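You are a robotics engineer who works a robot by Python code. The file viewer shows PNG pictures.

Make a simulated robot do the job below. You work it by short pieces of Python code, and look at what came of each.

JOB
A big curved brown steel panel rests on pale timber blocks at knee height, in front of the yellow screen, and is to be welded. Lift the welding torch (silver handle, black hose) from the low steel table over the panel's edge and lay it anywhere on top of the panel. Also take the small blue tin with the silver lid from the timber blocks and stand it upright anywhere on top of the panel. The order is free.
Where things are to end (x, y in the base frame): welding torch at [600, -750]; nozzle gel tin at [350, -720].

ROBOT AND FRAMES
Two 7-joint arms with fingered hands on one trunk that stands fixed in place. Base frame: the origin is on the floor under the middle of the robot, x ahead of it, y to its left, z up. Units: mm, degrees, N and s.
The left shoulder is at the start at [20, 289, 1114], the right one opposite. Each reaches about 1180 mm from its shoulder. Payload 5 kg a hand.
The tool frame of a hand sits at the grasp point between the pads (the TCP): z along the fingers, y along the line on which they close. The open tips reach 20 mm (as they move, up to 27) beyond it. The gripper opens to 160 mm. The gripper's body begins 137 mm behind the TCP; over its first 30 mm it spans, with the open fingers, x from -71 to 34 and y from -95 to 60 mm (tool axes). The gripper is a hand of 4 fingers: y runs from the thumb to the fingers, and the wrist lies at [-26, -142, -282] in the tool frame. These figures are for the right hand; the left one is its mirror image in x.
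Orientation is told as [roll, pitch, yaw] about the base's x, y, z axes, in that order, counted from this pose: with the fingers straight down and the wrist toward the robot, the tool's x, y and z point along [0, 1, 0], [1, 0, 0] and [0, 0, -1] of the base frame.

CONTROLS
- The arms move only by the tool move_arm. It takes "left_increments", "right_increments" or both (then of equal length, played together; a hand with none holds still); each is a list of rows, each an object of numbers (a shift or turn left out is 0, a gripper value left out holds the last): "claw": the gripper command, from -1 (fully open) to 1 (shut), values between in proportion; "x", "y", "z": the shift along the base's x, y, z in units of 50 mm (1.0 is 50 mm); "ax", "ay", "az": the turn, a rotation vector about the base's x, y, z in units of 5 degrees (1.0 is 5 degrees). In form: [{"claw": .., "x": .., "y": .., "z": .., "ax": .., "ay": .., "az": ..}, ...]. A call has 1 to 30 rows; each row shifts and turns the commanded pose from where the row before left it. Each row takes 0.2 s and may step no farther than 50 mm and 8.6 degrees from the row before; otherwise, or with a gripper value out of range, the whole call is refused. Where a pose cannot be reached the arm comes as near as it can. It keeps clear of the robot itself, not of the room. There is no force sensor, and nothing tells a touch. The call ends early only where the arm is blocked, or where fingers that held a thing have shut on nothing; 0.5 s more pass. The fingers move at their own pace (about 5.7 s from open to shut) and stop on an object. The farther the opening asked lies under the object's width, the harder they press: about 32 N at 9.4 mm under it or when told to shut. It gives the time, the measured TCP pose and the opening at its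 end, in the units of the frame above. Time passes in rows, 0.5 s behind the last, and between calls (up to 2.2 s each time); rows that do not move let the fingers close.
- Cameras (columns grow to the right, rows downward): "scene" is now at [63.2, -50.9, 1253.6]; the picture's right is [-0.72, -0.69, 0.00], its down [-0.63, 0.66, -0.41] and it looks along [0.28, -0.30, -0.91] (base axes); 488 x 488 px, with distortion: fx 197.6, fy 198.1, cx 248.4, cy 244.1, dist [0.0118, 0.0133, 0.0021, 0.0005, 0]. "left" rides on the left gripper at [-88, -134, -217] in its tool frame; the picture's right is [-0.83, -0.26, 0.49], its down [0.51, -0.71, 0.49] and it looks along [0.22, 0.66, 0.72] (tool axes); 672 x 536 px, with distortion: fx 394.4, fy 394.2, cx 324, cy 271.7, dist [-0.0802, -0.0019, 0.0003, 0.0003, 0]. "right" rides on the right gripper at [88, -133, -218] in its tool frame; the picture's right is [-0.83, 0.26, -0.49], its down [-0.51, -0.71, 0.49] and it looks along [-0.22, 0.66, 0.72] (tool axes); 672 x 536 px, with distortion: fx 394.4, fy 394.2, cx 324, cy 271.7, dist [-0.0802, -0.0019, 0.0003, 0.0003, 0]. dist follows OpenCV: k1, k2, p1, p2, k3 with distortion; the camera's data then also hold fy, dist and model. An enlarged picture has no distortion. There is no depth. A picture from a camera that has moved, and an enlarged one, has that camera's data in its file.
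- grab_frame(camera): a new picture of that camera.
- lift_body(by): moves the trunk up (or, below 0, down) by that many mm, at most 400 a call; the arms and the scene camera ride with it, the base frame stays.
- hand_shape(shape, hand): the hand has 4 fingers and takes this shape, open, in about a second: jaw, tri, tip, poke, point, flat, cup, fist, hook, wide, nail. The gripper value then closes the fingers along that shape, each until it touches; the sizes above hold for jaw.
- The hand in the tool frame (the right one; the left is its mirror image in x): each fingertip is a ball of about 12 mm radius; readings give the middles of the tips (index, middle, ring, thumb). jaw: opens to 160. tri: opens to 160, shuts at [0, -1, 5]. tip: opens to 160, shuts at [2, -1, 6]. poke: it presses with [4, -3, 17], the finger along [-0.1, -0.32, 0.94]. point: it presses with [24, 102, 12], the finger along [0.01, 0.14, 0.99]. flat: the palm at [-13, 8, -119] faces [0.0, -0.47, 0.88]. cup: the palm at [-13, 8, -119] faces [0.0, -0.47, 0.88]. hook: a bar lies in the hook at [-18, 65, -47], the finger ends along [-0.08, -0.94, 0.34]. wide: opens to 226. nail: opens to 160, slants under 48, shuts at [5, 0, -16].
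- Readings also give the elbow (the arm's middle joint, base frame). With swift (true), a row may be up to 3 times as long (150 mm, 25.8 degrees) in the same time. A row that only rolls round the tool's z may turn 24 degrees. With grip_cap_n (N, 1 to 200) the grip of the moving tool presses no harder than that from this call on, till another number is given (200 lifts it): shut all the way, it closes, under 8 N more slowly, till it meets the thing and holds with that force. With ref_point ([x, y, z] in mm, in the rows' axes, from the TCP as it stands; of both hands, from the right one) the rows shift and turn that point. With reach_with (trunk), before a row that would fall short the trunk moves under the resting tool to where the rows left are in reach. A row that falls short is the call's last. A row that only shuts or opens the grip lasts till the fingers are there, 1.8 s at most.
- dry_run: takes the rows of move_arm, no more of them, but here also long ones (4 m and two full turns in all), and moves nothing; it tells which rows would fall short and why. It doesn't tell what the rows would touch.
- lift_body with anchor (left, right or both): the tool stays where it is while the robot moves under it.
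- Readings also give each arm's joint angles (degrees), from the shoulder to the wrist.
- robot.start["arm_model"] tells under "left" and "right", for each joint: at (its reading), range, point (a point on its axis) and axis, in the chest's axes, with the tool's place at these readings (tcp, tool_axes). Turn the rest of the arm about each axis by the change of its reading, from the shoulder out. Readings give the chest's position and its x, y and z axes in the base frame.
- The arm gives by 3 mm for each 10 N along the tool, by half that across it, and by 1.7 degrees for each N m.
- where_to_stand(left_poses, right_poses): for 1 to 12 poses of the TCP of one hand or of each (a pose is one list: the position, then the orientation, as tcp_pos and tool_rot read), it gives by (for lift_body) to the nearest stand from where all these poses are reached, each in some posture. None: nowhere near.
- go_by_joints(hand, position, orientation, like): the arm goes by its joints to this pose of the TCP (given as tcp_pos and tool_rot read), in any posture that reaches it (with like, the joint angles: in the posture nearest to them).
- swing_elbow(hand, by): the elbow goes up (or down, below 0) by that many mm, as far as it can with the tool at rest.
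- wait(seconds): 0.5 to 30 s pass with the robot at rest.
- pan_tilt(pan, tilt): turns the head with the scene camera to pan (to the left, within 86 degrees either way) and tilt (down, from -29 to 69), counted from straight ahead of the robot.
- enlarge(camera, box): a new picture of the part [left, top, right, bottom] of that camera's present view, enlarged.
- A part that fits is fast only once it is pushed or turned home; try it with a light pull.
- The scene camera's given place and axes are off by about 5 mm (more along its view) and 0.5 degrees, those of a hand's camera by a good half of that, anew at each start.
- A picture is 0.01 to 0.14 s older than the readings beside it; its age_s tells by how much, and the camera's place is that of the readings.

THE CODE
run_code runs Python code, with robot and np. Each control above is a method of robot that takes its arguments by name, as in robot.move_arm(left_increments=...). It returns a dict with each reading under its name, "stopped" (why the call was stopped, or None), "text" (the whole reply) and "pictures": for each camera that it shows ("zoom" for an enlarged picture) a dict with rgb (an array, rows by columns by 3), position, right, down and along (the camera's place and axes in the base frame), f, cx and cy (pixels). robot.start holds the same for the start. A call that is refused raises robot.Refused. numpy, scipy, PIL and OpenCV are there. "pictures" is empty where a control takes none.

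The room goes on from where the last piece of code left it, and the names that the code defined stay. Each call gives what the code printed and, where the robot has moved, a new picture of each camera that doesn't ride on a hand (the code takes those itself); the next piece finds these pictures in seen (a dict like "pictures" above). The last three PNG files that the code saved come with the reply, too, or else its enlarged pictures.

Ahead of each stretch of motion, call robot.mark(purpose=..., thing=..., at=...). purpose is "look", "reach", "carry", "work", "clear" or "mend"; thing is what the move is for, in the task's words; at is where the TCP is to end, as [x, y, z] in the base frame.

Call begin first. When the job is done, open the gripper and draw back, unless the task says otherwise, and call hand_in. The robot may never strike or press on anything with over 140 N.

Request:
begin()

```text
The code runs in /workdir/runs/start0.
clock: 0.0
left_tcp_pos: [671.6, -117.3, 680.6]
left_tool_rot: [0.0, 0.2, 0.1]
left_width: 159.5
left_shape: jaw
left_fingertips: [[-10.7, 90.6, 4.6], [19.7, 92.5, 6.2], [48.4, 92.7, 0.1], [-0.1, -92.7, 2.9]]
left_joint angles: [107.7, -4.5, 49.4, 92.7, 63.6, 54.7, -66.9]
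left_elbow: [450.3, 226.8, 1227.6]
right_tcp_pos: [546.2, -626.0, 737.7]
right_tool_rot: [0.0, 0.0, 0.0]
right_width: 159.5
right_shape: jaw
right_fingertips: [[10.8, 90.7, 5.2], [-18.1, 91.2, 6.0], [-47.9, 92.8, 0.6], [0.0, -93.8, 2.4]]
right_joint angles: [137.5, 22.5, -37.7, 113.9, -71.3, 35.3, 38.4]
right_elbow: [312.1, -478.4, 1393.5]
trunk travel left (down, up): [-115.0, 575.0]
chest position: [7.9, -4.3, 1113.2]
chest axes: [[1.0, 0.0004, -0.0074], [-0.0004, 1.0, 0.0039], [0.0074, -0.0039, 1.0]]
head pan, tilt: [-46.4, 65.3]
at 0 s; pictures: scene
```

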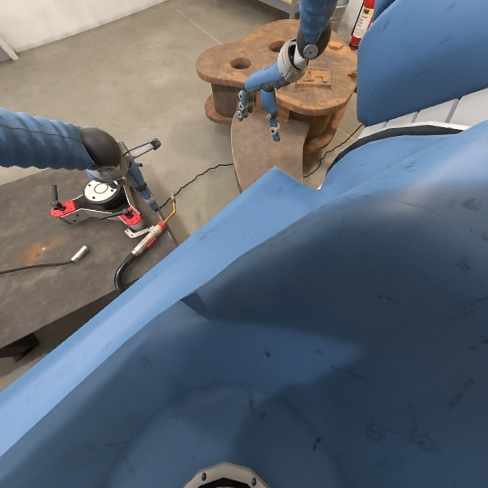

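```python
from PIL import Image
import cv2, json
print({k:(v if k not in('pictures','text') else '...') for k,v in robot.start.items()})
def save(p,name,scale=1):
    im=Image.fromarray(p['rgb'])
    if scale!=1: im=im.resize((int(im.width*scale),int(im.height*scale)),Image.LANCZOS)
    im.save(name)
P0={}
for c in ['scene','left','right']:
    r=robot.grab_frame(camera=c)
    P0[c]=r['pictures'][c]
    print({k:v for k,v in P0[c].items() if k!='rgb'})
    save(P0[c],c+'0.png',2 if c=='scene' else 1.5)
```

```text
{'stopped': None, 'text': '...', 'clock': 0.0, 'left_tcp_pos': [671.6, -117.3, 680.6], 'left_tool_rot': [0.0, 0.2, 0.1], 'left_width': 159.5, 'left_shape': 'jaw', 'left_fingertips': [[-10.7, 90.6, 4.6], [19.7, 92.5, 6.2], [48.4, 92.7, 0.1], [-0.1, -92.7, 2.9]], 'left_joint angles': [107.7, -4.5, 49.4, 92.7, 63.6, 54.7, -66.9], 'left_elbow': [450.3, 226.8, 1227.6], 'right_tcp_pos': [546.2, -626.0, 737.7], 'right_tool_rot': [0.0, 0.0, 0.0], 'right_width': 159.5, 'right_shape': 'jaw', 'right_fingertips': [[10.8, 90.7, 5.2], [-18.1, 91.2, 6.0], [-47.9, 92.8, 0.6], [0.0, -93.8, 2.4]], 'right_joint angles': [137.5, 22.5, -37.7, 113.9, -71.3, 35.3, 38.4], 'right_elbow': [312.1, -478.4, 1393.5], 'trunk travel left (down, up)': [-115.0, 575.0], 'chest position': [7.9, -4.3, 1113.2], 'chest axes': [[1.0, 0.0004, -0.0074], [-0.0004, 1.0, 0.0039], [0.0074, -0.0039, 1.0]], 'head pan, tilt': [-46.4, 65.3], 'pictures': '...', 'arm_model': {'left': {'at': [107.71, -4.49, 49.44, 92.68, 63.58, 54.7, -66.91], 'range': [[-66.0, 170.0], [-23.0, 147.0], [-147.0, 147.0], [2.0, 144.0], [-164.0, 164.0], [-115.0, 115.0], [-172.0, 172.0]], 'point': [[11.8, 212.6, 0.2], [11.8, 293.5, -0.1], [138.9, 283.1, 41.5], [440.5, 232.7, 116.8], [486.9, 129.0, 41.0], [515.3, -83.1, -140.7], [549.0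, -83.4, -184.2]], 'axis': [[0.0, -1.0, 0.0039], [-0.3112, 0.0037, 0.9503], [-0.9474, 0.0771, -0.3105], [0.2848, 0.6455, -0.7087], [-0.1013, 0.7554, 0.6474], [0.727, -0.388, 0.5665], [-0.6128, 0.0056, 0.7902]], 'slides': [False, False, False, False, False, False, False], 'tcp': [661.7, -111.5, -420.5], 'tool_axes': [[-0.0001, 1.0, -0.0071], [0.9999, 0.0002, 0.0138], [0.0138, -0.0071, -0.9999]]}, 'right': {'at': [137.5, 22.49, -37.71, 113.87, -71.29, 35.26, 38.41], 'range': [[-66.0, 170.0], [-23.0, 147.0], [-147.0, 147.0], [2.0, 144.0], [-164.0, 164.0], [-115.0, 115.0], [-172.0, 172.0]], 'point': [[11.7, -203.9, 1.8], [11.7, -284.7, 2.1], [94.8, -335.6, 94.4], [303.5, -474.2, 285.2], [348.1, -542.5, 175.6], [388.2, -645.1, -82.6], [422.0, -645.5, -126.0]], 'axis': [[0.0, -1.0, 0.0039], [0.7422, -0.0027, -0.6702], [0.6192, -0.3799, 0.6872], [0.6568, 0.7302, -0.1881], [0.143, -0.3656, -0.9197], [0.4906, -0.7809, 0.3867], [0.613, -0.0061, -0.79]], 'slides': [False, False, False, False, False, False, False], 'tcp': [534.6, -620.9, -362.7], 'tool_axes': [[0.0004, 1.0, -0.0075], [0.9999, -0.0003, 0.0141], [0.0141, -0.0075, -0.9999]]}}}
{'position': array([  63.2,  -50.9, 1253.6]), 'right': array([-0.7233, -0.6906,  0.0026]), 'down': array([-0.6306,  0.6589, -0.41  ]), 'along': array([ 0.2814, -0.2982, -0.9121]), 'f': 197.6, 'cx': 248.4, 'cy': 244.1, 'fy': 198.1, 'dist': array([0.0118, 0.0133, 0.0021, 0.0005, 0.    ]), 'model': 'radial', 'age_s': 0.031}
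{'position': array([ 540.6, -204.9,  898.7]), 'right': array([-0.2568, -0.834 , -0.4882]), 'down': array([-0.7099,  0.5056, -0.4903]), 'along': array([ 0.6558,  0.2207, -0.7219]), 'f': 394.4, 'cx': 324.0, 'cy': 271.7, 'fy': 394.2, 'dist': array([-0.0802, -0.0019,  0.0003,  0.0003,  0.    ]), 'model': 'radial', 'age_s': 0.031}
{'position': array([ 413.1, -538. ,  952.1]), 'right': array([ 0.2591, -0.8341,  0.4869]), 'down': array([-0.7081, -0.507 , -0.4915]), 'along': array([ 0.6568, -0.2175, -0.722 ]), 'f': 394.4, 'cx': 324.0, 'cy': 271.7, 'fy': 394.2, 'dist': array([-0.0802, -0.0019,  0.0003,  0.0003,  0.    ]), 'model': 'radial', 'age_s': 0.047}
at 0 s; pictures: scene0.png, left0.png, right0.png
```

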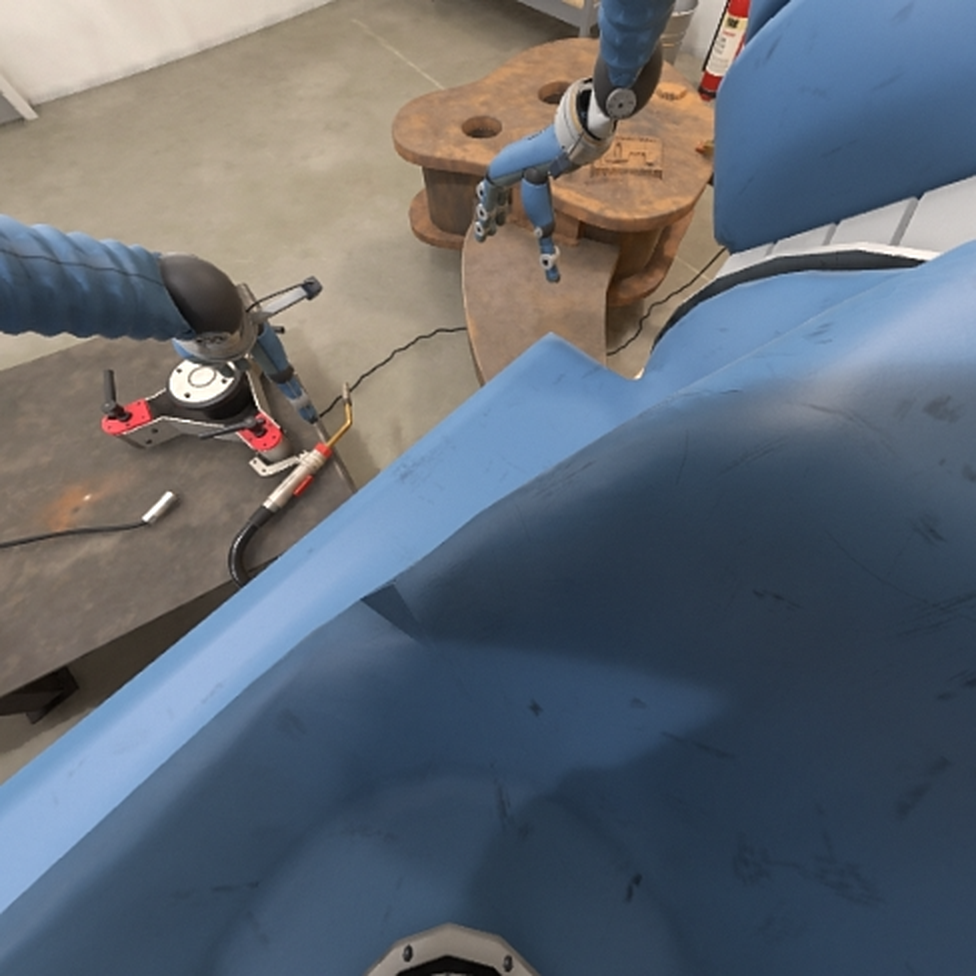

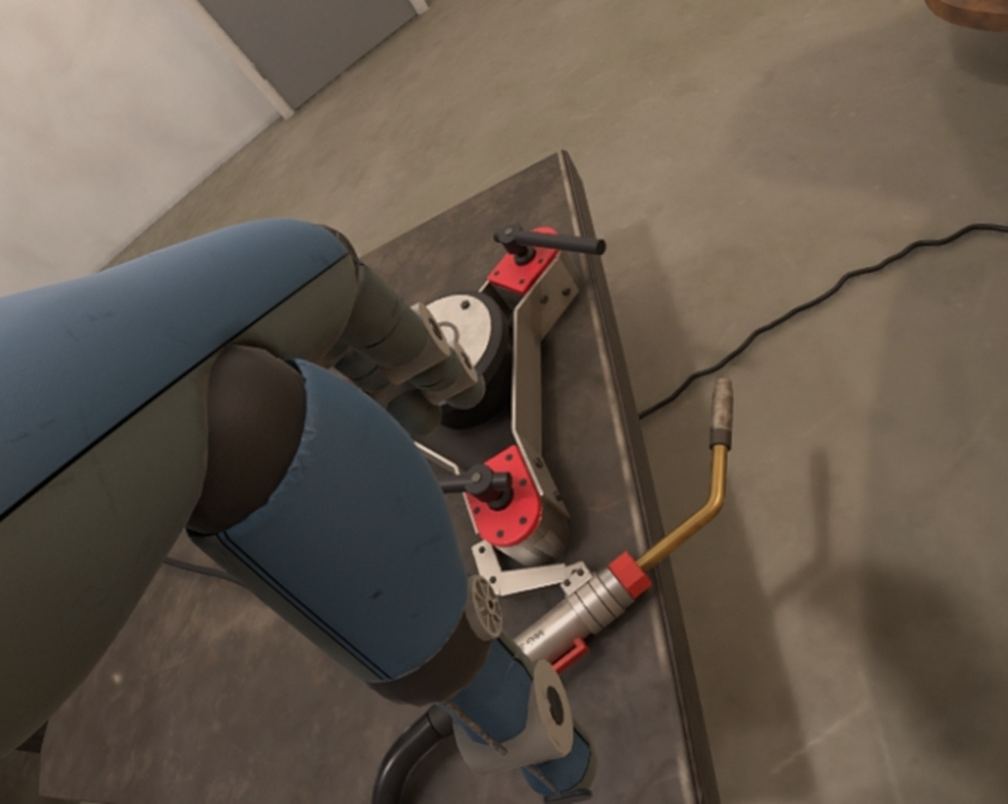

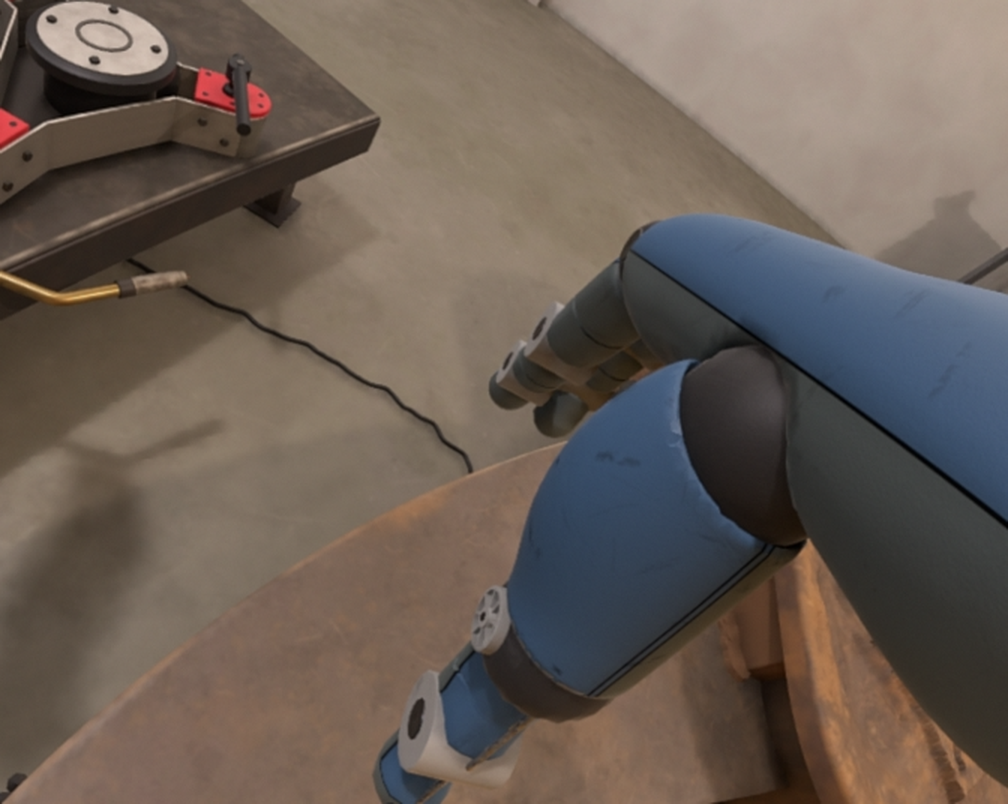

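```python
def ray(p,u,v):
    f=p['f']; fy=p.get('fy',f)
    d=p.get('dist',None)
    K=np.array([[f,0,p['cx']],[0,fy,p['cy']],[0,0,1.]])
    if d is not None:
        xy=cv2.undistortPointsIter(np.array([[[u,v]]],float),K,np.array(d,float),None,None,(3,100,1e-9))[0,0]
    else: xy=np.array([(u-p['cx'])/f,(v-p['cy'])/fy])
    r=np.array(p['right'])*xy[0]+np.array(p['down'])*xy[1]+np.array(p['along'])
    return np.array(p['position'],float), r/np.linalg.norm(r)
def atz(p,u,v,z):
    o,r=ray(p,u,v); return o+r*(z-o[2])/r[2]
def proj(p,X):
    X=np.atleast_2d(np.array(X,float))-p['position']
    R=np.array([p['right'],p['down'],p['along']])
    c=X@R.T
    f=p['f']; fy=p.get('fy',f); d=p.get('dist',None)
    K=np.array([[f,0,p['cx']],[0,fy,p['cy']],[0,0,1.]])
    uv,_=cv2.projectPoints(c,np.zeros(3),np.zeros(3),K,np.array(d,float) if d is not None else np.zeros(5))
    return uv[:,0]
def tri(*obs):
    A=np.zeros((3,3));b=np.zeros(3);rs=[]
    for p,u,v in obs:
        o,r=ray(p,u,v);M=np.eye(3)-np.outer(r,r);A+=M;b+=M@o;rs.append((o,M))
    X=np.linalg.solve(A,b)
    return X.round(1),[round(float(np.linalg.norm(M@(X-o))),1) for o,M in rs]
Z={}
def zoom(c,box,name):
    r=robot.enlarge(camera=c,box=box); p=r['pictures']['zoom']; Z[name]=p; save(p,name+'.png'); print(name,p['rgb'].shape,{k:v for k,v in p.items() if k in('f','cx','cy','dist')}); return p
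zoom('scene',[90,160,210,300],'zs1')
zoom('scene',[210,20,390,200],'zs2')
zoom('left',[230,240,520,530],'zl1')
```

```text
zs1 (488, 488, 3) {'f': 691.5, 'cx': 585.0, 'cy': 293.4}
zs2 (488, 488, 3) {'f': 540.3, 'cx': 104.9, 'cy': 601.0}
zl1 (538, 672, 3) {'f': 688.7, 'cx': 239.3, 'cy': 56.5}
at 0 s; pictures: zs1.png, zs2.png, zl1.png
```

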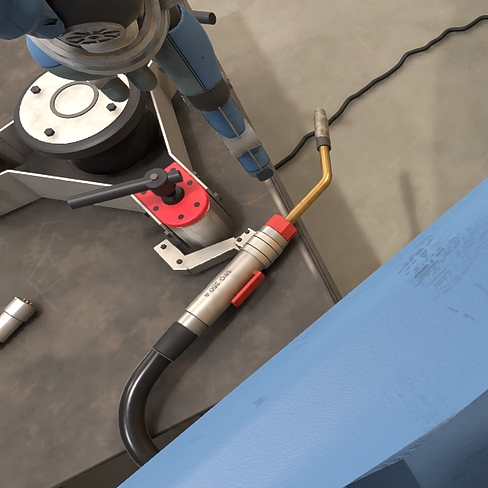

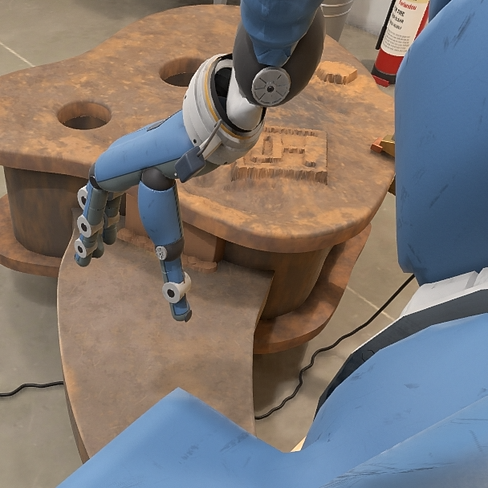

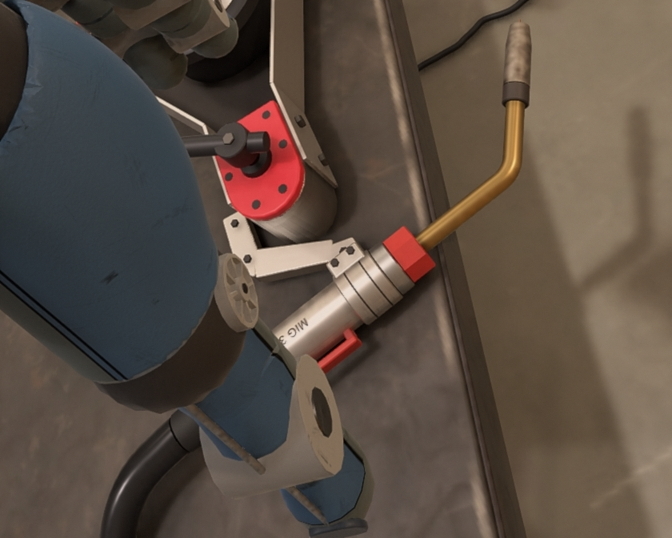

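```python
S=Z['zs1'];L=Z['zl1'];R=P0['right'];LF=P0['left']
print('nozzle tip',tri((S,320,110),(L,520,23),(R,186/1.5,278/1.5)))
print('nozzle base',tri((S,324,147),(L,516,103),(R,119/1.5,289/1.5)))
print('bend',tri((S,327,179),(L,511,172),(R,58/1.5,298/1.5)))
print('neck root',tri((S,290,218),(L,425,242)))
print('bracket bolt1',tri((S,164,248),(L,235,223)))
print('bracket bolt2',tri((S,179,262),(L,248,258)))
print('trigger front',tri((S,262,275),(L,356,340)))
print('handle end',tri((S,187,324),(L,205,405)))
print('table corner',tri((LF,565/1.5,152/1.5),(R,379/1.5,119/1.5)))
print('knob',tri((S,154,177),(L,229,137)))
zoom('right',[0,330,330,536],'zr1')
zoom('right',[400,300,672,536],'zr2')
zoom('scene',[200,130,340,230],'zs3')
```

```text
nozzle tip (array([ 916.2, -295.6,  314.5]), [4.2, 5.5, 2.0])
nozzle base (array([ 843.9, -251.6,  320.8]), [3.2, 3.5, 1.6])
bend (array([ 787.1, -215.9,  326.6]), [3.9, 4.0, 2.3])
neck root (array([ 769.6, -129.9,  324.4]), [2.2, 2.2])
bracket bolt1 (array([875.9,  35. , 314.4]), [3.9, 3.9])
bracket bolt2 (array([835. ,  31.8, 317. ]), [2.8, 2.8])
trigger front (array([722.8, -41.9, 320.7]), [2.5, 2.5])
handle end (array([706.3,  76.5, 371. ]), [8.7, 8.7])
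table corner (array([1499.3, -323. ,  311.7]), [1.0, 1.0])
knob (array([890. , -28.3, 425.4]), [3.8, 3.8])
zr1 (538, 672, 3) {'f': 707.0, 'cx': 660.9, 'cy': -51.5}
zr2 (538, 672, 3) {'f': 764.4, 'cx': -124.0, 'cy': -55.1}
zs3 (488, 488, 3) {'f': 690.3, 'cx': 169.0, 'cy': 467.0}
at 0 s; pictures: zr1.png, zr2.png, zs3.png
```

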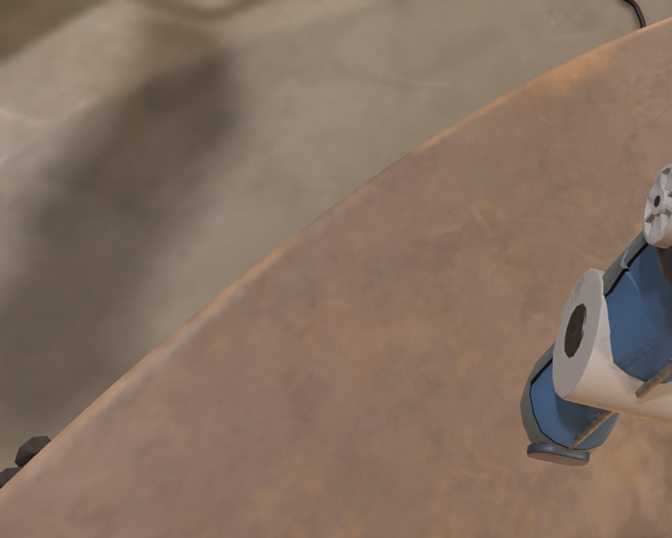

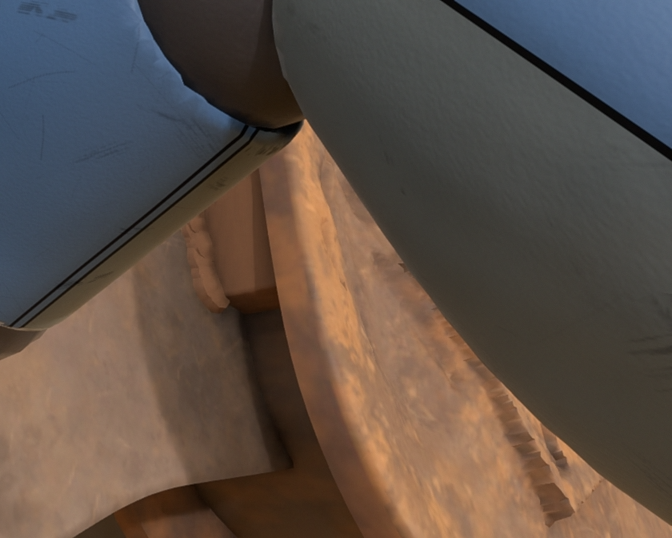

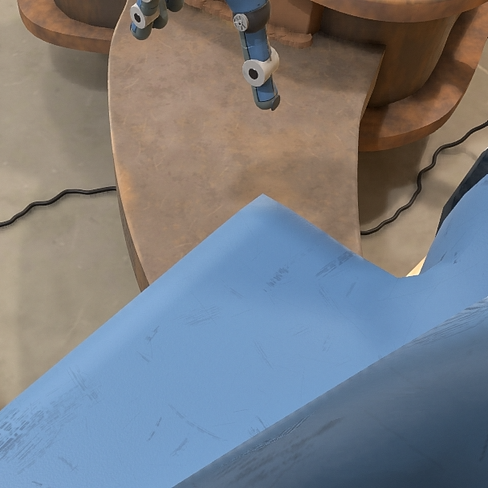

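```python
robot.mark(purpose="look",thing="nozzle gel tin",at=robot.start['right_tcp_pos'])
r=robot.pan_tilt(pan=-18,tilt=45)
print(r['text'])
S1=robot.grab_frame(camera='scene')['pictures']['scene']
print({k:v for k,v in S1.items() if k!='rgb'})
save(S1,'scene1.png',2)
```

```text
clock: 1.3
left_tcp_pos: [671.8, -117.4, 681.0]
left_tool_rot: [0.1, 0.2, 0.1]
left_width: 159.5
left_shape: jaw
left_fingertips: [[-10.7, 90.6, 4.6], [19.7, 92.5, 6.2], [48.4, 92.7, 0.1], [-0.1, -92.7, 2.9]]
left_joint angles: [107.7, -4.5, 49.4, 92.6, 63.8, 54.7, -67.1]
left_elbow: [447.3, 228.3, 1228.5]
right_tcp_pos: [546.0, -626.1, 737.9]
right_tool_rot: [0.1, 0.1, 0.0]
right_width: 159.5
right_shape: jaw
right_fingertips: [[10.8, 90.7, 5.2], [-18.1, 91.2, 6.0], [-47.9, 92.8, 0.6], [0.0, -93.8, 2.4]]
right_joint angles: [137.5, 22.5, -37.7, 113.8, -71.5, 35.2, 38.6]
right_elbow: [312.1, -478.4, 1393.5]
trunk travel left (down, up): [-115.0, 575.0]
chest position: [7.9, -4.3, 1113.2]
chest axes: [[1.0, 0.0, -0.0074], [0.0, 1.0, 0.004], [0.0074, -0.004, 1.0]]
head pan, tilt: [-18.1, 44.9]
{'position': array([ 102.3,  -32. , 1280.4]), 'right': array([-0.31  , -0.9507, -0.0015]), 'down': array([-0.6768,  0.2218, -0.7019]), 'along': array([ 0.6677, -0.2166, -0.7122]), 'f': 197.6, 'cx': 248.4, 'cy': 244.1, 'fy': 198.1, 'dist': array([0.0118, 0.0133, 0.0021, 0.0005, 0.    ]), 'model': 'radial', 'age_s': 0.028}
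at 1 s; pictures: scene, scene1.png
```

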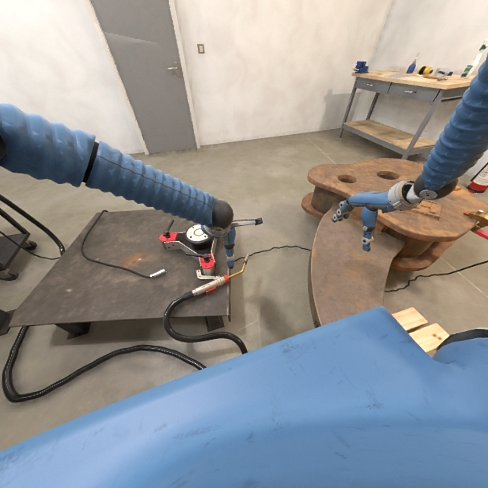

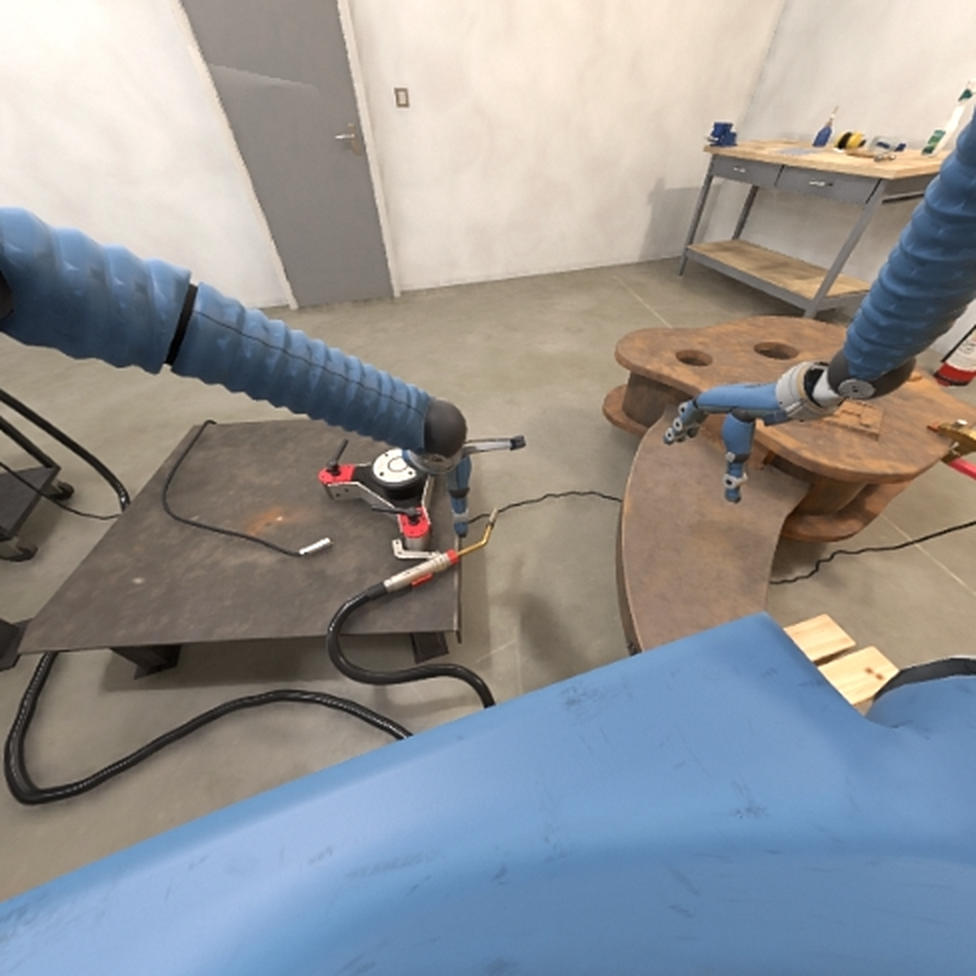

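```python
zoom('scene',[150,235,270,355],'zs4')
zoom('scene',[290,190,440,340],'zs5')
zoom('scene',[370,285,470,385],'zs6')
for n in ['zs4','zs5','zs6']: save(Z[n],n+'.png',2)
```

```text
zs4 (488, 488, 3) {'f': 805.3, 'cx': 399.9, 'cy': 39.1}
zs5 (488, 488, 3) {'f': 647.6, 'cx': -130.5, 'cy': 176.9}
zs6 (488, 488, 3) {'f': 982.5, 'cx': -583.1, 'cy': -193.7}
at 1 s; pictures: zs4.png, zs5.png, zs6.png
```

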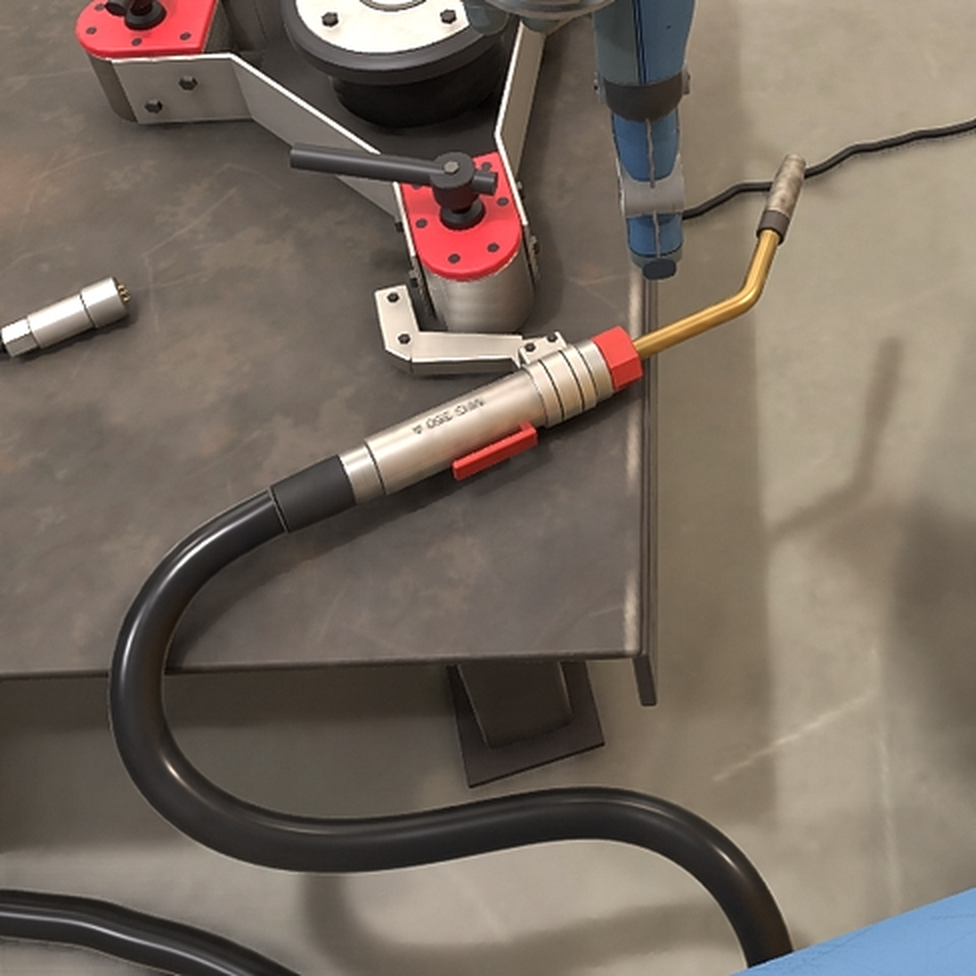

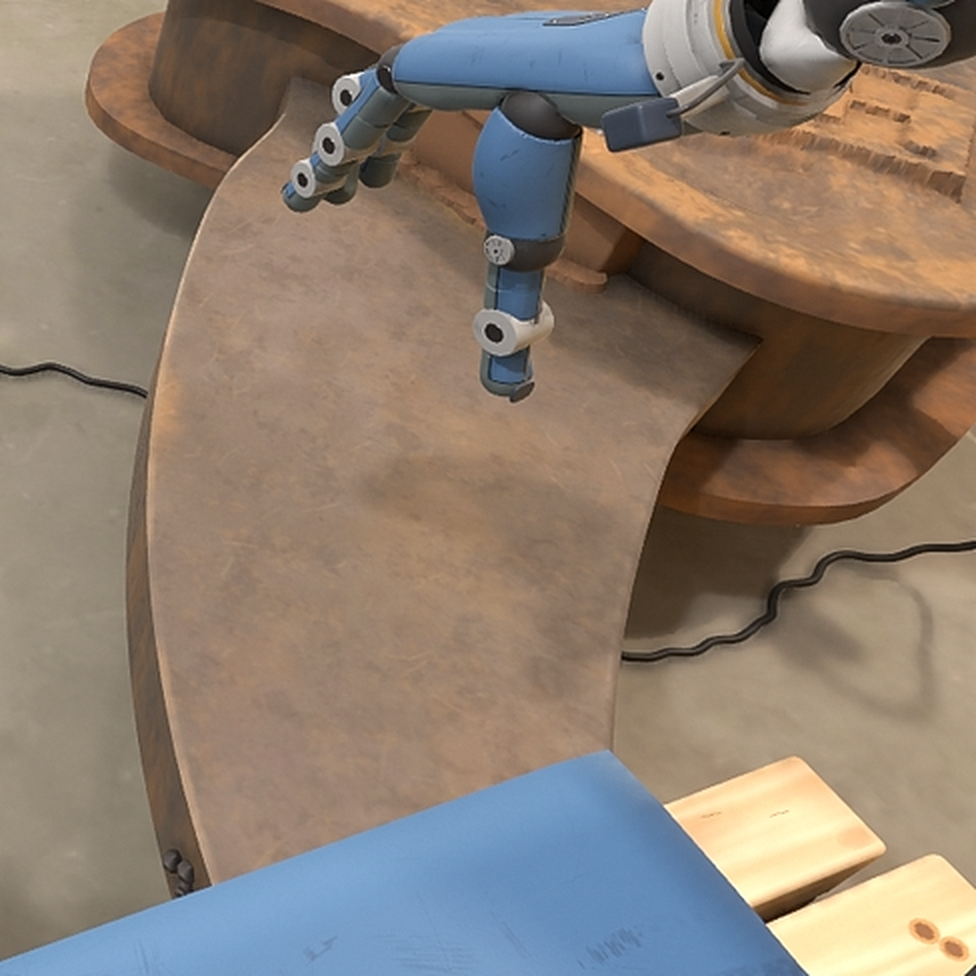

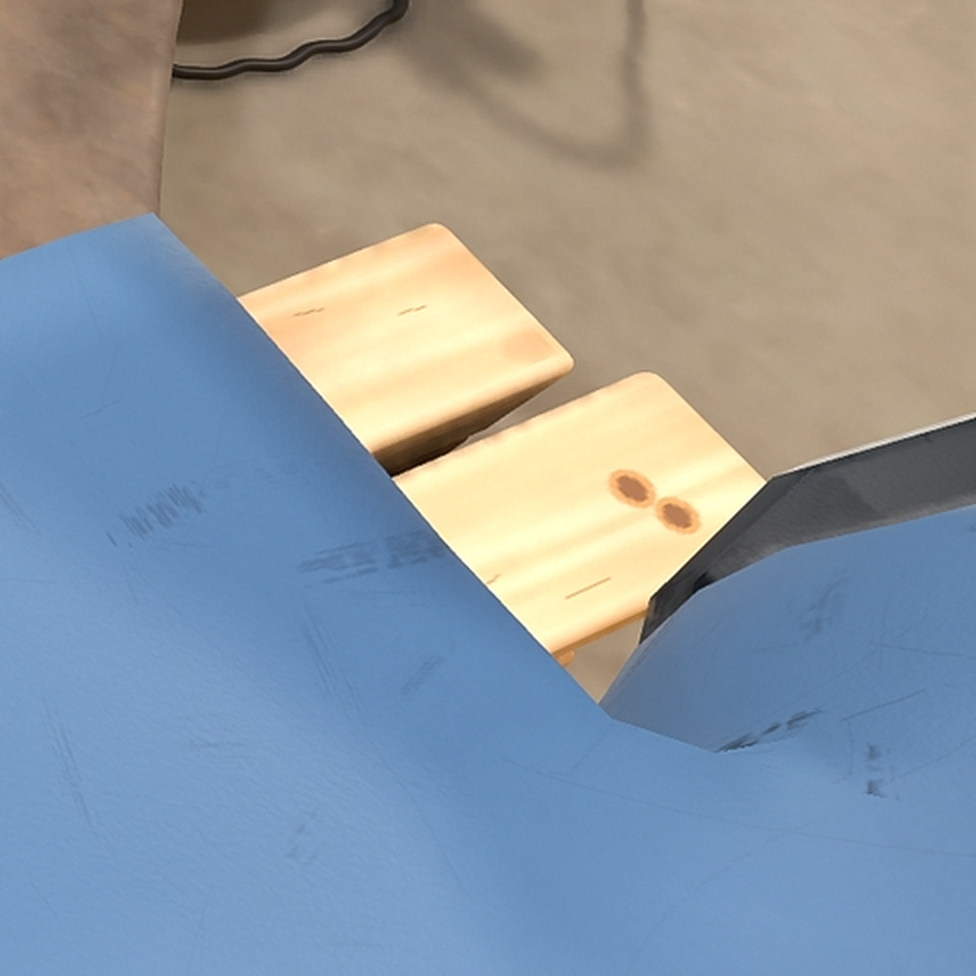

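```python
S5=Z['zs5']
print('panel corner',tri((S5,762/2,342/2),(Z['zr2'],291,467),(Z['zs3'],386,46)))
print('weld end',tri((S5,603/2,287/2),(Z['zr2'],219,311),(Z['zs3'],311,43)))
print('spatter',tri((S5,171/2,858/2),(Z['zr1'],35,448)))
def ortho(p,z,x0,x1,y0,y1,s=1.0,grid=100):
    xs=np.arange(x1,x0,-s); ys=np.arange(y1,y0,-s)
    X,Y=np.meshgrid(xs,ys,indexing='ij')
    P=np.stack([X.ravel(),Y.ravel(),np.full(X.size,z)],1)
    c=(P-p['position'])@np.array([p['right'],p['down'],p['along']]).T
    x=c[:,0]/c[:,2];y=c[:,1]/c[:,2];r2=x*x+y*y
    d=p.get('dist',np.zeros(5)); k=1+d[0]*r2+d[1]*r2*r2
    xd=x*k+2*d[2]*x*y+d[3]*(r2+2*x*x); yd=y*k+d[2]*(r2+2*y*y)+2*d[3]*x*y
    u=xd*p['f']+p['cx']; v=yd*p.get('fy',p['f'])+p['cy']
    bad=(c[:,2]<=1)|(r2>3.2); u[bad]=-10
    im=cv2.remap(p['rgb'],u.reshape(X.shape).astype('f4'),v.reshape(X.shape).astype('f4'),cv2.INTER_CUBIC)
    im=np.ascontiguousarray(im)
    ov=im.copy()
    for gx in range(int(np.ceil(x0/grid))*grid,int(x1)+1,grid):
        i=int((x1-gx)/s); cv2.line(ov,(0,i),(im.shape[1],i),(0,255,0),1); cv2.putText(im,str(gx),(2,i-2),0,.4,(255,255,0),1);cv2.putText(ov,str(gx),(2,i-2),0,.4,(255,255,0),1)
    for gy in range(int(np.ceil(y0/grid))*grid,int(y1)+1,grid):
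        j=int((y1-gy)/s); cv2.line(ov,(j,0),(j,im.shape[0]),(0,255,0),1); cv2.putText(im,str(gy),(j+2,12),0,.4,(255,255,0),1);cv2.putText(ov,str(gy),(j+2,12),0,.4,(255,255,0),1)
    return cv2.addWeighted(im,.65,ov,.35,0)
S4=Z['zs4']
print('nozzle tip',tri((S4,795/2,158/2),(L,520,23),(R,186/1.5,278/1.5)))
print('bolt1',tri((S4,393/2,297/2),(L,235,223)))
print('bolt2',tri((S4,404/2,339/2),(L,248,258)))
print('bolt3',tri((S4,530/2,348/2),(L,334,262)))
print('bolt4',tri((S4,551/2,339/2),(L,350,250)))
Image.fromarray(ortho(S4,322,550,1000,-350,250,0.6,50)).save('o1.png')
Image.fromarray(ortho(L,322,550,1000,-350,250,0.6,50)).save('o2.png')
```

```text
panel corner (array([  630.6, -1234.9,   403.8]), [3.6, 3.9, 3.6])
weld end (array([  744.9, -1161.2,   393.4]), [6.2, 7.6, 5.3])
spatter (array([ 387.8, -467.2,  328.2]), [5.9, 5.9])
nozzle tip (array([ 917.3, -295. ,  318.5]), [3.1, 3.3, 4.1])
bolt1 (array([869.4,  30.7, 332.9]), [0.6, 0.6])
bolt2 (array([830.6,  28.5, 331.7]), [0.6, 0.6])
bolt3 (array([779.1, -54.8, 353.7]), [0.5, 0.5])
bolt4 (array([783.8, -70.7, 350.8]), [0.9, 0.9])
at 1 s; pictures: o1.png, o2.png
```

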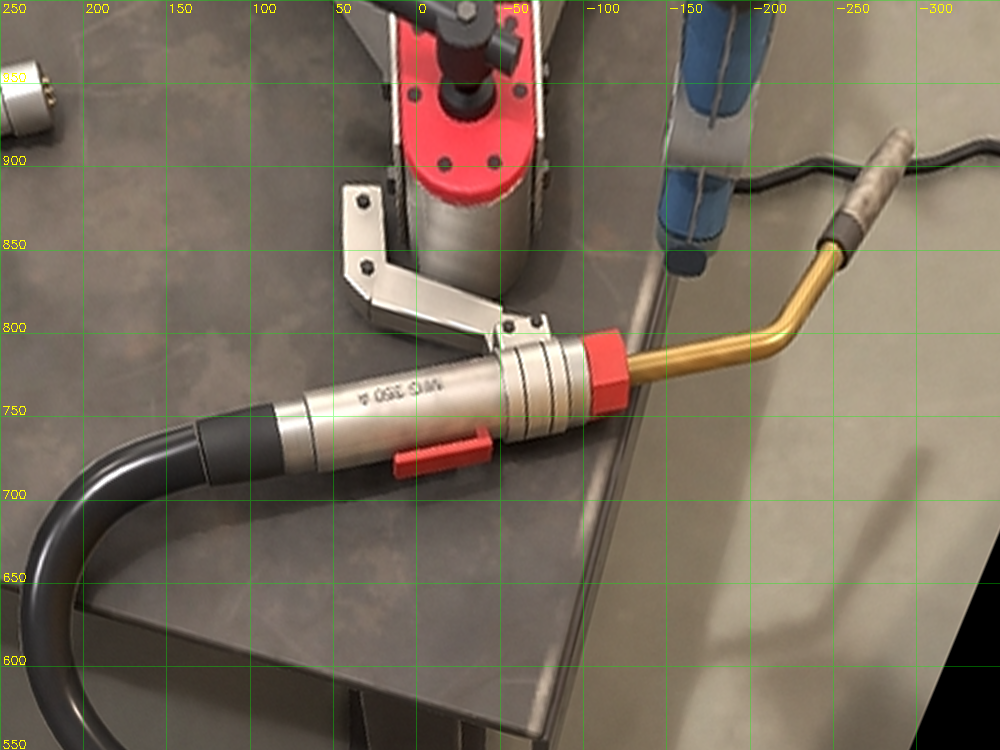

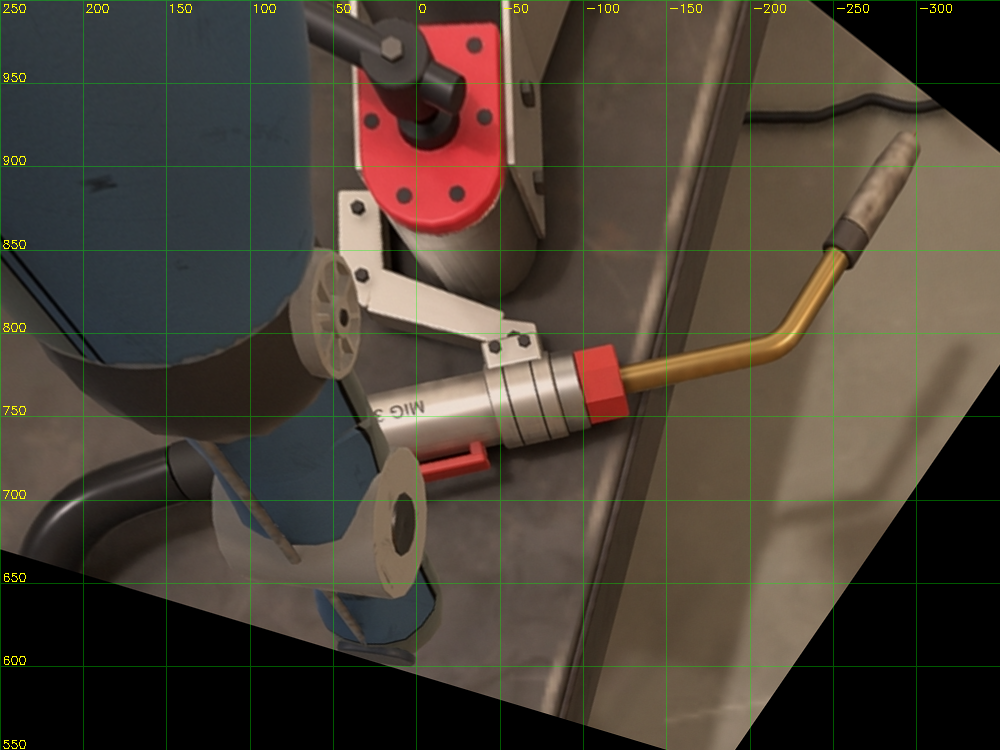

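```python
a=ortho(S1,400,-100,1100,-1400,-200,1.25)
b=ortho(R,400,-100,1100,-1400,-200,1.25)
Image.fromarray(a).save('o1.png');Image.fromarray(b).save('o2.png')
Image.fromarray(ortho(S1,15,-100,1500,-900,1500,2.4,200)).save('o3.png')
```

```text
at 1 s; pictures: o1.png, o2.png, o3.png
```

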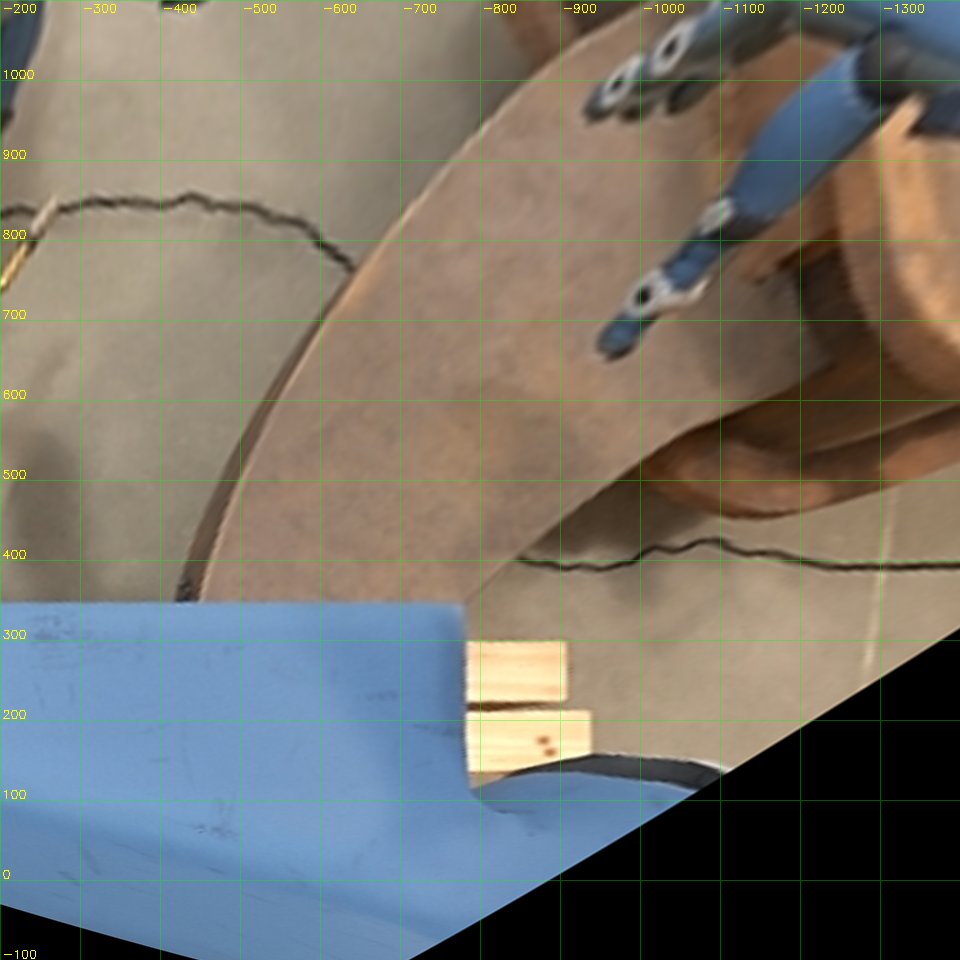

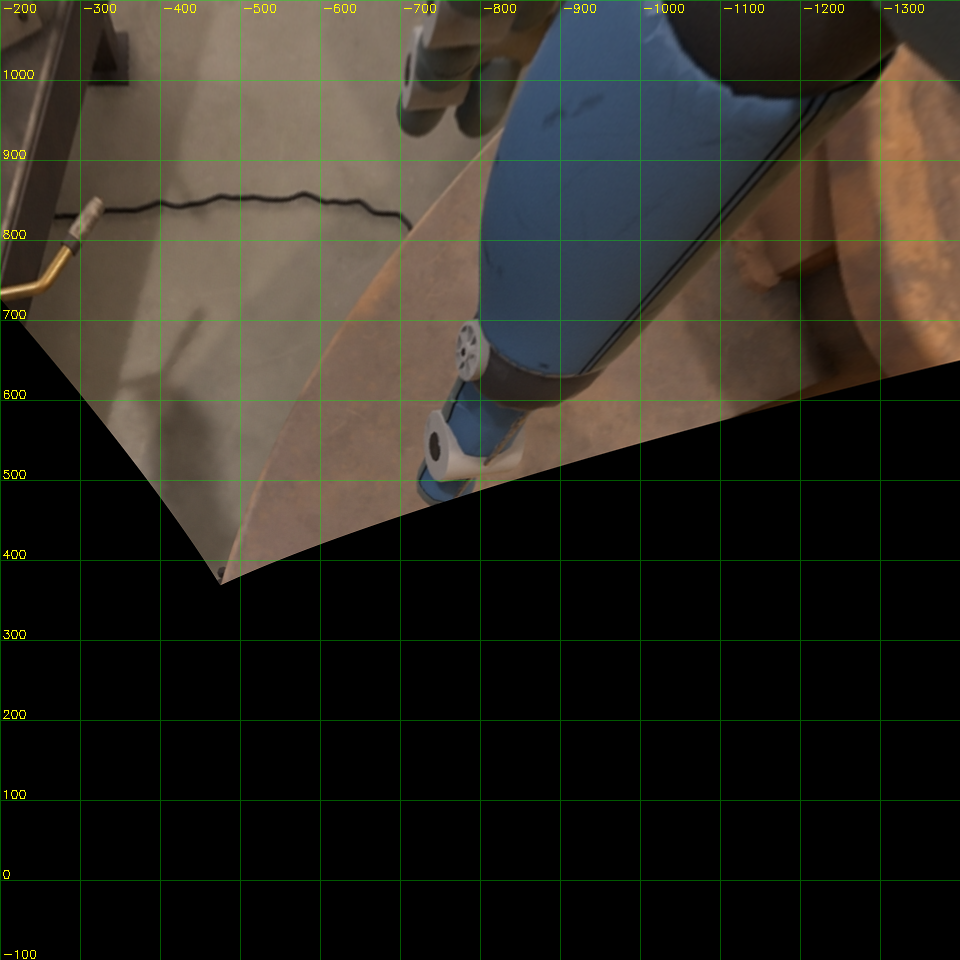

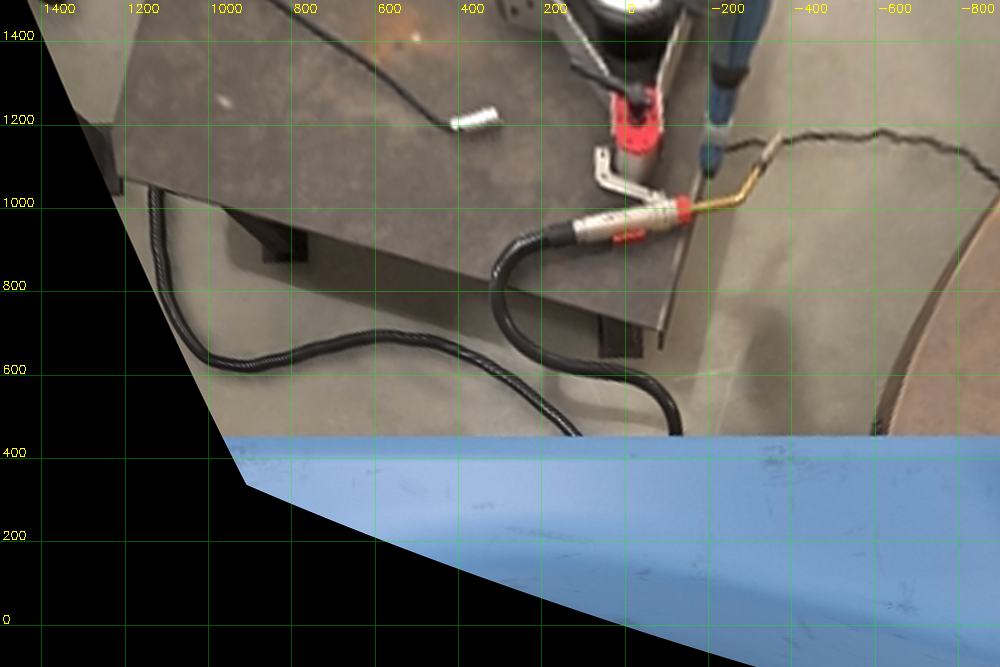

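```python
from scipy.spatial.transform import Rotation as Rot, Slerp
R0=np.array([[0,1,0],[1,0,0],[0,0,-1.]]).T
def Rm(rpy): return Rot.from_euler('xyz',rpy,degrees=True)
def tool(rpy): return Rm(rpy).as_matrix()@R0
state=dict(r)
def upd(r):
    state.update({k:v for k,v in r.items() if k!='pictures'})
    print('stopped',r['stopped'],'| R',r['right_tcp_pos'],r['right_tool_rot'],r['right_width'],'| L',r['left_tcp_pos'],r['left_tool_rot'],'| chest',r['chest position'],'t',r['clock'])
    print('  Rj',r['right_joint angles'],'elb',r['right_elbow'],'tips',r['right_fingertips'])
    return r
def rows_from(poses,claws=None):
    out=[]
    for i in range(1,len(poses)):
        d=(np.array(poses[i][0])-np.array(poses[i-1][0]))/50
        a=(poses[i][1]*poses[i-1][1].inv()).as_rotvec(degrees=True)/5
        row=dict(x=d[0],y=d[1],z=d[2],ax=a[0],ay=a[1],az=a[2])
        row={k:float(v) for k,v in row.items()}
        if claws is not None and claws[i-1] is not None: row['claw']=float(claws[i-1])
        out.append(row)
    return out
def path(hand,wps,v=40,w=7,claw=None,start=None,smooth=25,ease=True):
    # wps: list of (pos,rpy); corner-rounded, eased
    p0,r0=start if start else (state[hand+'_tcp_pos'],state[hand+'_tool_rot'])
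    P=[np.array(p0,float)]+[np.array(p,float) for p,_ in wps]; Q=[Rm(r0)]+[Rm(q) for _,q in wps]
    T=[0]
    for i in range(1,len(P)):
        T.append(T[-1]+max(np.linalg.norm(P[i]-P[i-1])/v,np.degrees((Q[i]*Q[i-1].inv()).magnitude())/w,1e-3))
    T=np.array(T); n=int(np.ceil(T[-1]+(1 if ease else 0)))
    st=np.ones(n)
    if ease and n>2: st[0]=st[-1]=.5
    t=np.concatenate([[0],np.cumsum(st)]);t=t/t[-1]*T[-1]; t[-1]=T[-1]
    sl=Slerp(T,Rot.concatenate(Q)); P=np.array(P)
    poses=[]
    for ti in t:
        h=min(smooth/v,ti,T[-1]-ti); ts=np.clip(np.linspace(ti-h,ti+h,9),0,T[-1])
        pos=np.array([np.interp(ts,T,P[:,k]).mean() for k in range(3)])
        poses.append((pos,sl(ts).mean()))
    return rows_from(poses,[claw]*n)
def cl(w): return 1-2*w/160
print(robot.where_to_stand(right_poses=[[742,35,328,0,0,10],[600,-750,400,0,0,0],[220,-350,300,0,0,-30],[350,-720,400,0,0,-30]])['text'])
rowsL=path('left',[([470,330,780],[0,0,-85])],v=42)
print(len(rowsL)); print(robot.dry_run(left_increments=rowsL)['text'])
rowsR=path('right',[([700,-100,520],[0,0,10]),([742,35,430],[0,0,10]),([742,35,328],[0,0,10])],v=42)
print(robot.dry_run(right_increments=rowsR)['text'])
```

```text
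by: None
14
every row is in reach
left fingertips at the last pose, as now bent (base frame): [[466.0, 240.0, 777.0], [496.0, 241.0, 776.0], [525.0, 243.0, 782.0], [461.0, 424.0, 778.0]]
right hand would fall short: row 13, 15, 16, 17, 18, 19, 20, 21, 22 (row 13: the arm would meet the other arm; short by 10.0 mm and 0.0 degrees; another posture of the arm reaches the last pose; with reach_with the robot looks for a place from which the rows are in reach)
right fingertips at the last pose, as now bent (base frame): [[829.0, 62.0, 324.0], [835.0, 32.0, 323.0], [841.0, 4.0, 329.0], [649.0, 19.0, 325.0]]
at 1 s; pictures: scene
```

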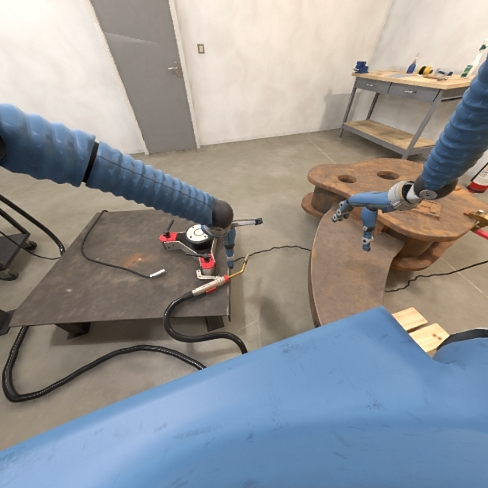

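```python
for p in [[742,35,328,0,0,10],[600,-750,400,0,0,0],[600,-750,400,0,0,30],[220,-350,300,0,0,-30],[220,-350,300,0,0,0],[220,-350,300,0,0,45],[220,-350,300,0,0,90],[350,-720,400,0,0,-30],[350,-720,400,0,0,30]]:
    print(p,robot.where_to_stand(right_poses=[p])['text'])
def handcam(hand,pos,rpy):
    T=tool(rpy); s=1 if hand=='right' else -1
    p=dict(P0[hand]); p.pop('rgb')
    T0=tool(robot.start[hand+'_tool_rot']); 
    for k in('right','down','along'): p[k]=T@T0.T@P0[hand][k]
    p['position']=np.array(pos)+T@np.array([88*s,-133,-218])
    return p
for pos,rpy in [([470,330,780],[0,0,-85]),([520,300,780],[0,0,-85]),([560,300,800],[0,0,-90])]:
    c=handcam('left',pos,rpy)
    print(c['position'],proj(c,[[200,-350,280],[350,-720,370],[600,-750,370],[742,35,328],[450,-100,0]]).round())
```

```text
[742, 35, 328, 0, 0, 10] by: None
[600, -750, 400, 0, 0, 0] by: -100.0
[600, -750, 400, 0, 0, 30] by: -100.0
[220, -350, 300, 0, 0, -30] by: 0.0
[220, -350, 300, 0, 0, 0] by: 0.0
[220, -350, 300, 0, 0, 45] by: 0.0
[220, -350, 300, 0, 0, 90] by: 0.0
[350, -720, 400, 0, 0, -30] by: 0.0
[350, -720, 400, 0, 0, 30] by: -100.0
[370.74315278 454.82418948 998.        ] [[462. 144.]
 [360.  84.]
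 [291. 123.]
 [294. 355.]
 [438. 312.]]
[420.74315278 424.82418948 998.        ] [[485. 140.]
 [377.  79.]
 [305. 119.]
 [316. 358.]
 [459. 313.]]
[ 472.  433. 1018.] [[475. 144.]
 [364.  92.]
 [295. 133.]
 [329. 365.]
 [461. 313.]]
at 1 s; pictures: scene
```

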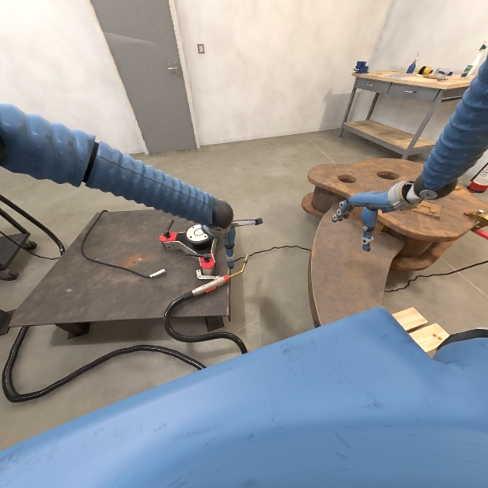

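```python
for pos,rpy in [([600,380,830],[0,0,-70]),([560,380,830],[0,0,-65]),([600,380,830],[0,0,-60])]:
    c=handcam('left',pos,rpy)
    print(c['position'],proj(c,[[200,-350,280],[350,-720,370],[600,-750,370],[742,35,328],[742,35,428],[450,-100,0]]).round())
    rowsL=path('left',[(pos,rpy)],v=44)
    print(len(rowsL),robot.dry_run(left_increments=rowsL)['text'])
```

```text
[ 471.81837031  474.88134595 1048.        ] [[597. 114.]
 [493.  32.]
 [411.  62.]
 [385. 294.]
 [367. 272.]
 [527. 283.]]
13 every row is in reach
left fingertips at the last pose, as now bent (base frame): [[620.0, 292.0, 827.0], [648.0, 301.0, 826.0], [676.0, 310.0, 832.0], [567.0, 469.0, 828.0]]
[ 424.03668593  463.34852864 1048.        ] [[612. 119.]
 [515.  27.]
 [429.  54.]
 [381. 289.]
 [363. 267.]
 [529. 286.]]
14 every row is in reach
left fingertips at the last pose, as now bent (base frame): [[587.0, 295.0, 827.0], [615.0, 306.0, 826.0], [642.0, 318.0, 832.0], [520.0, 466.0, 828.0]]
[ 457.28976447  451.1813787  1048.        ] [[666. 118.]
 [568.  14.]
 [474.  37.]
 [412. 280.]
 [395. 256.]
 [562. 286.]]
13 every row is in reach
left fingertips at the last pose, as now bent (base frame): [[635.0, 297.0, 827.0], [661.0, 311.0, 826.0], [687.0, 324.0, 832.0], [552.0, 462.0, 828.0]]
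at 1 s; pictures: scene
```

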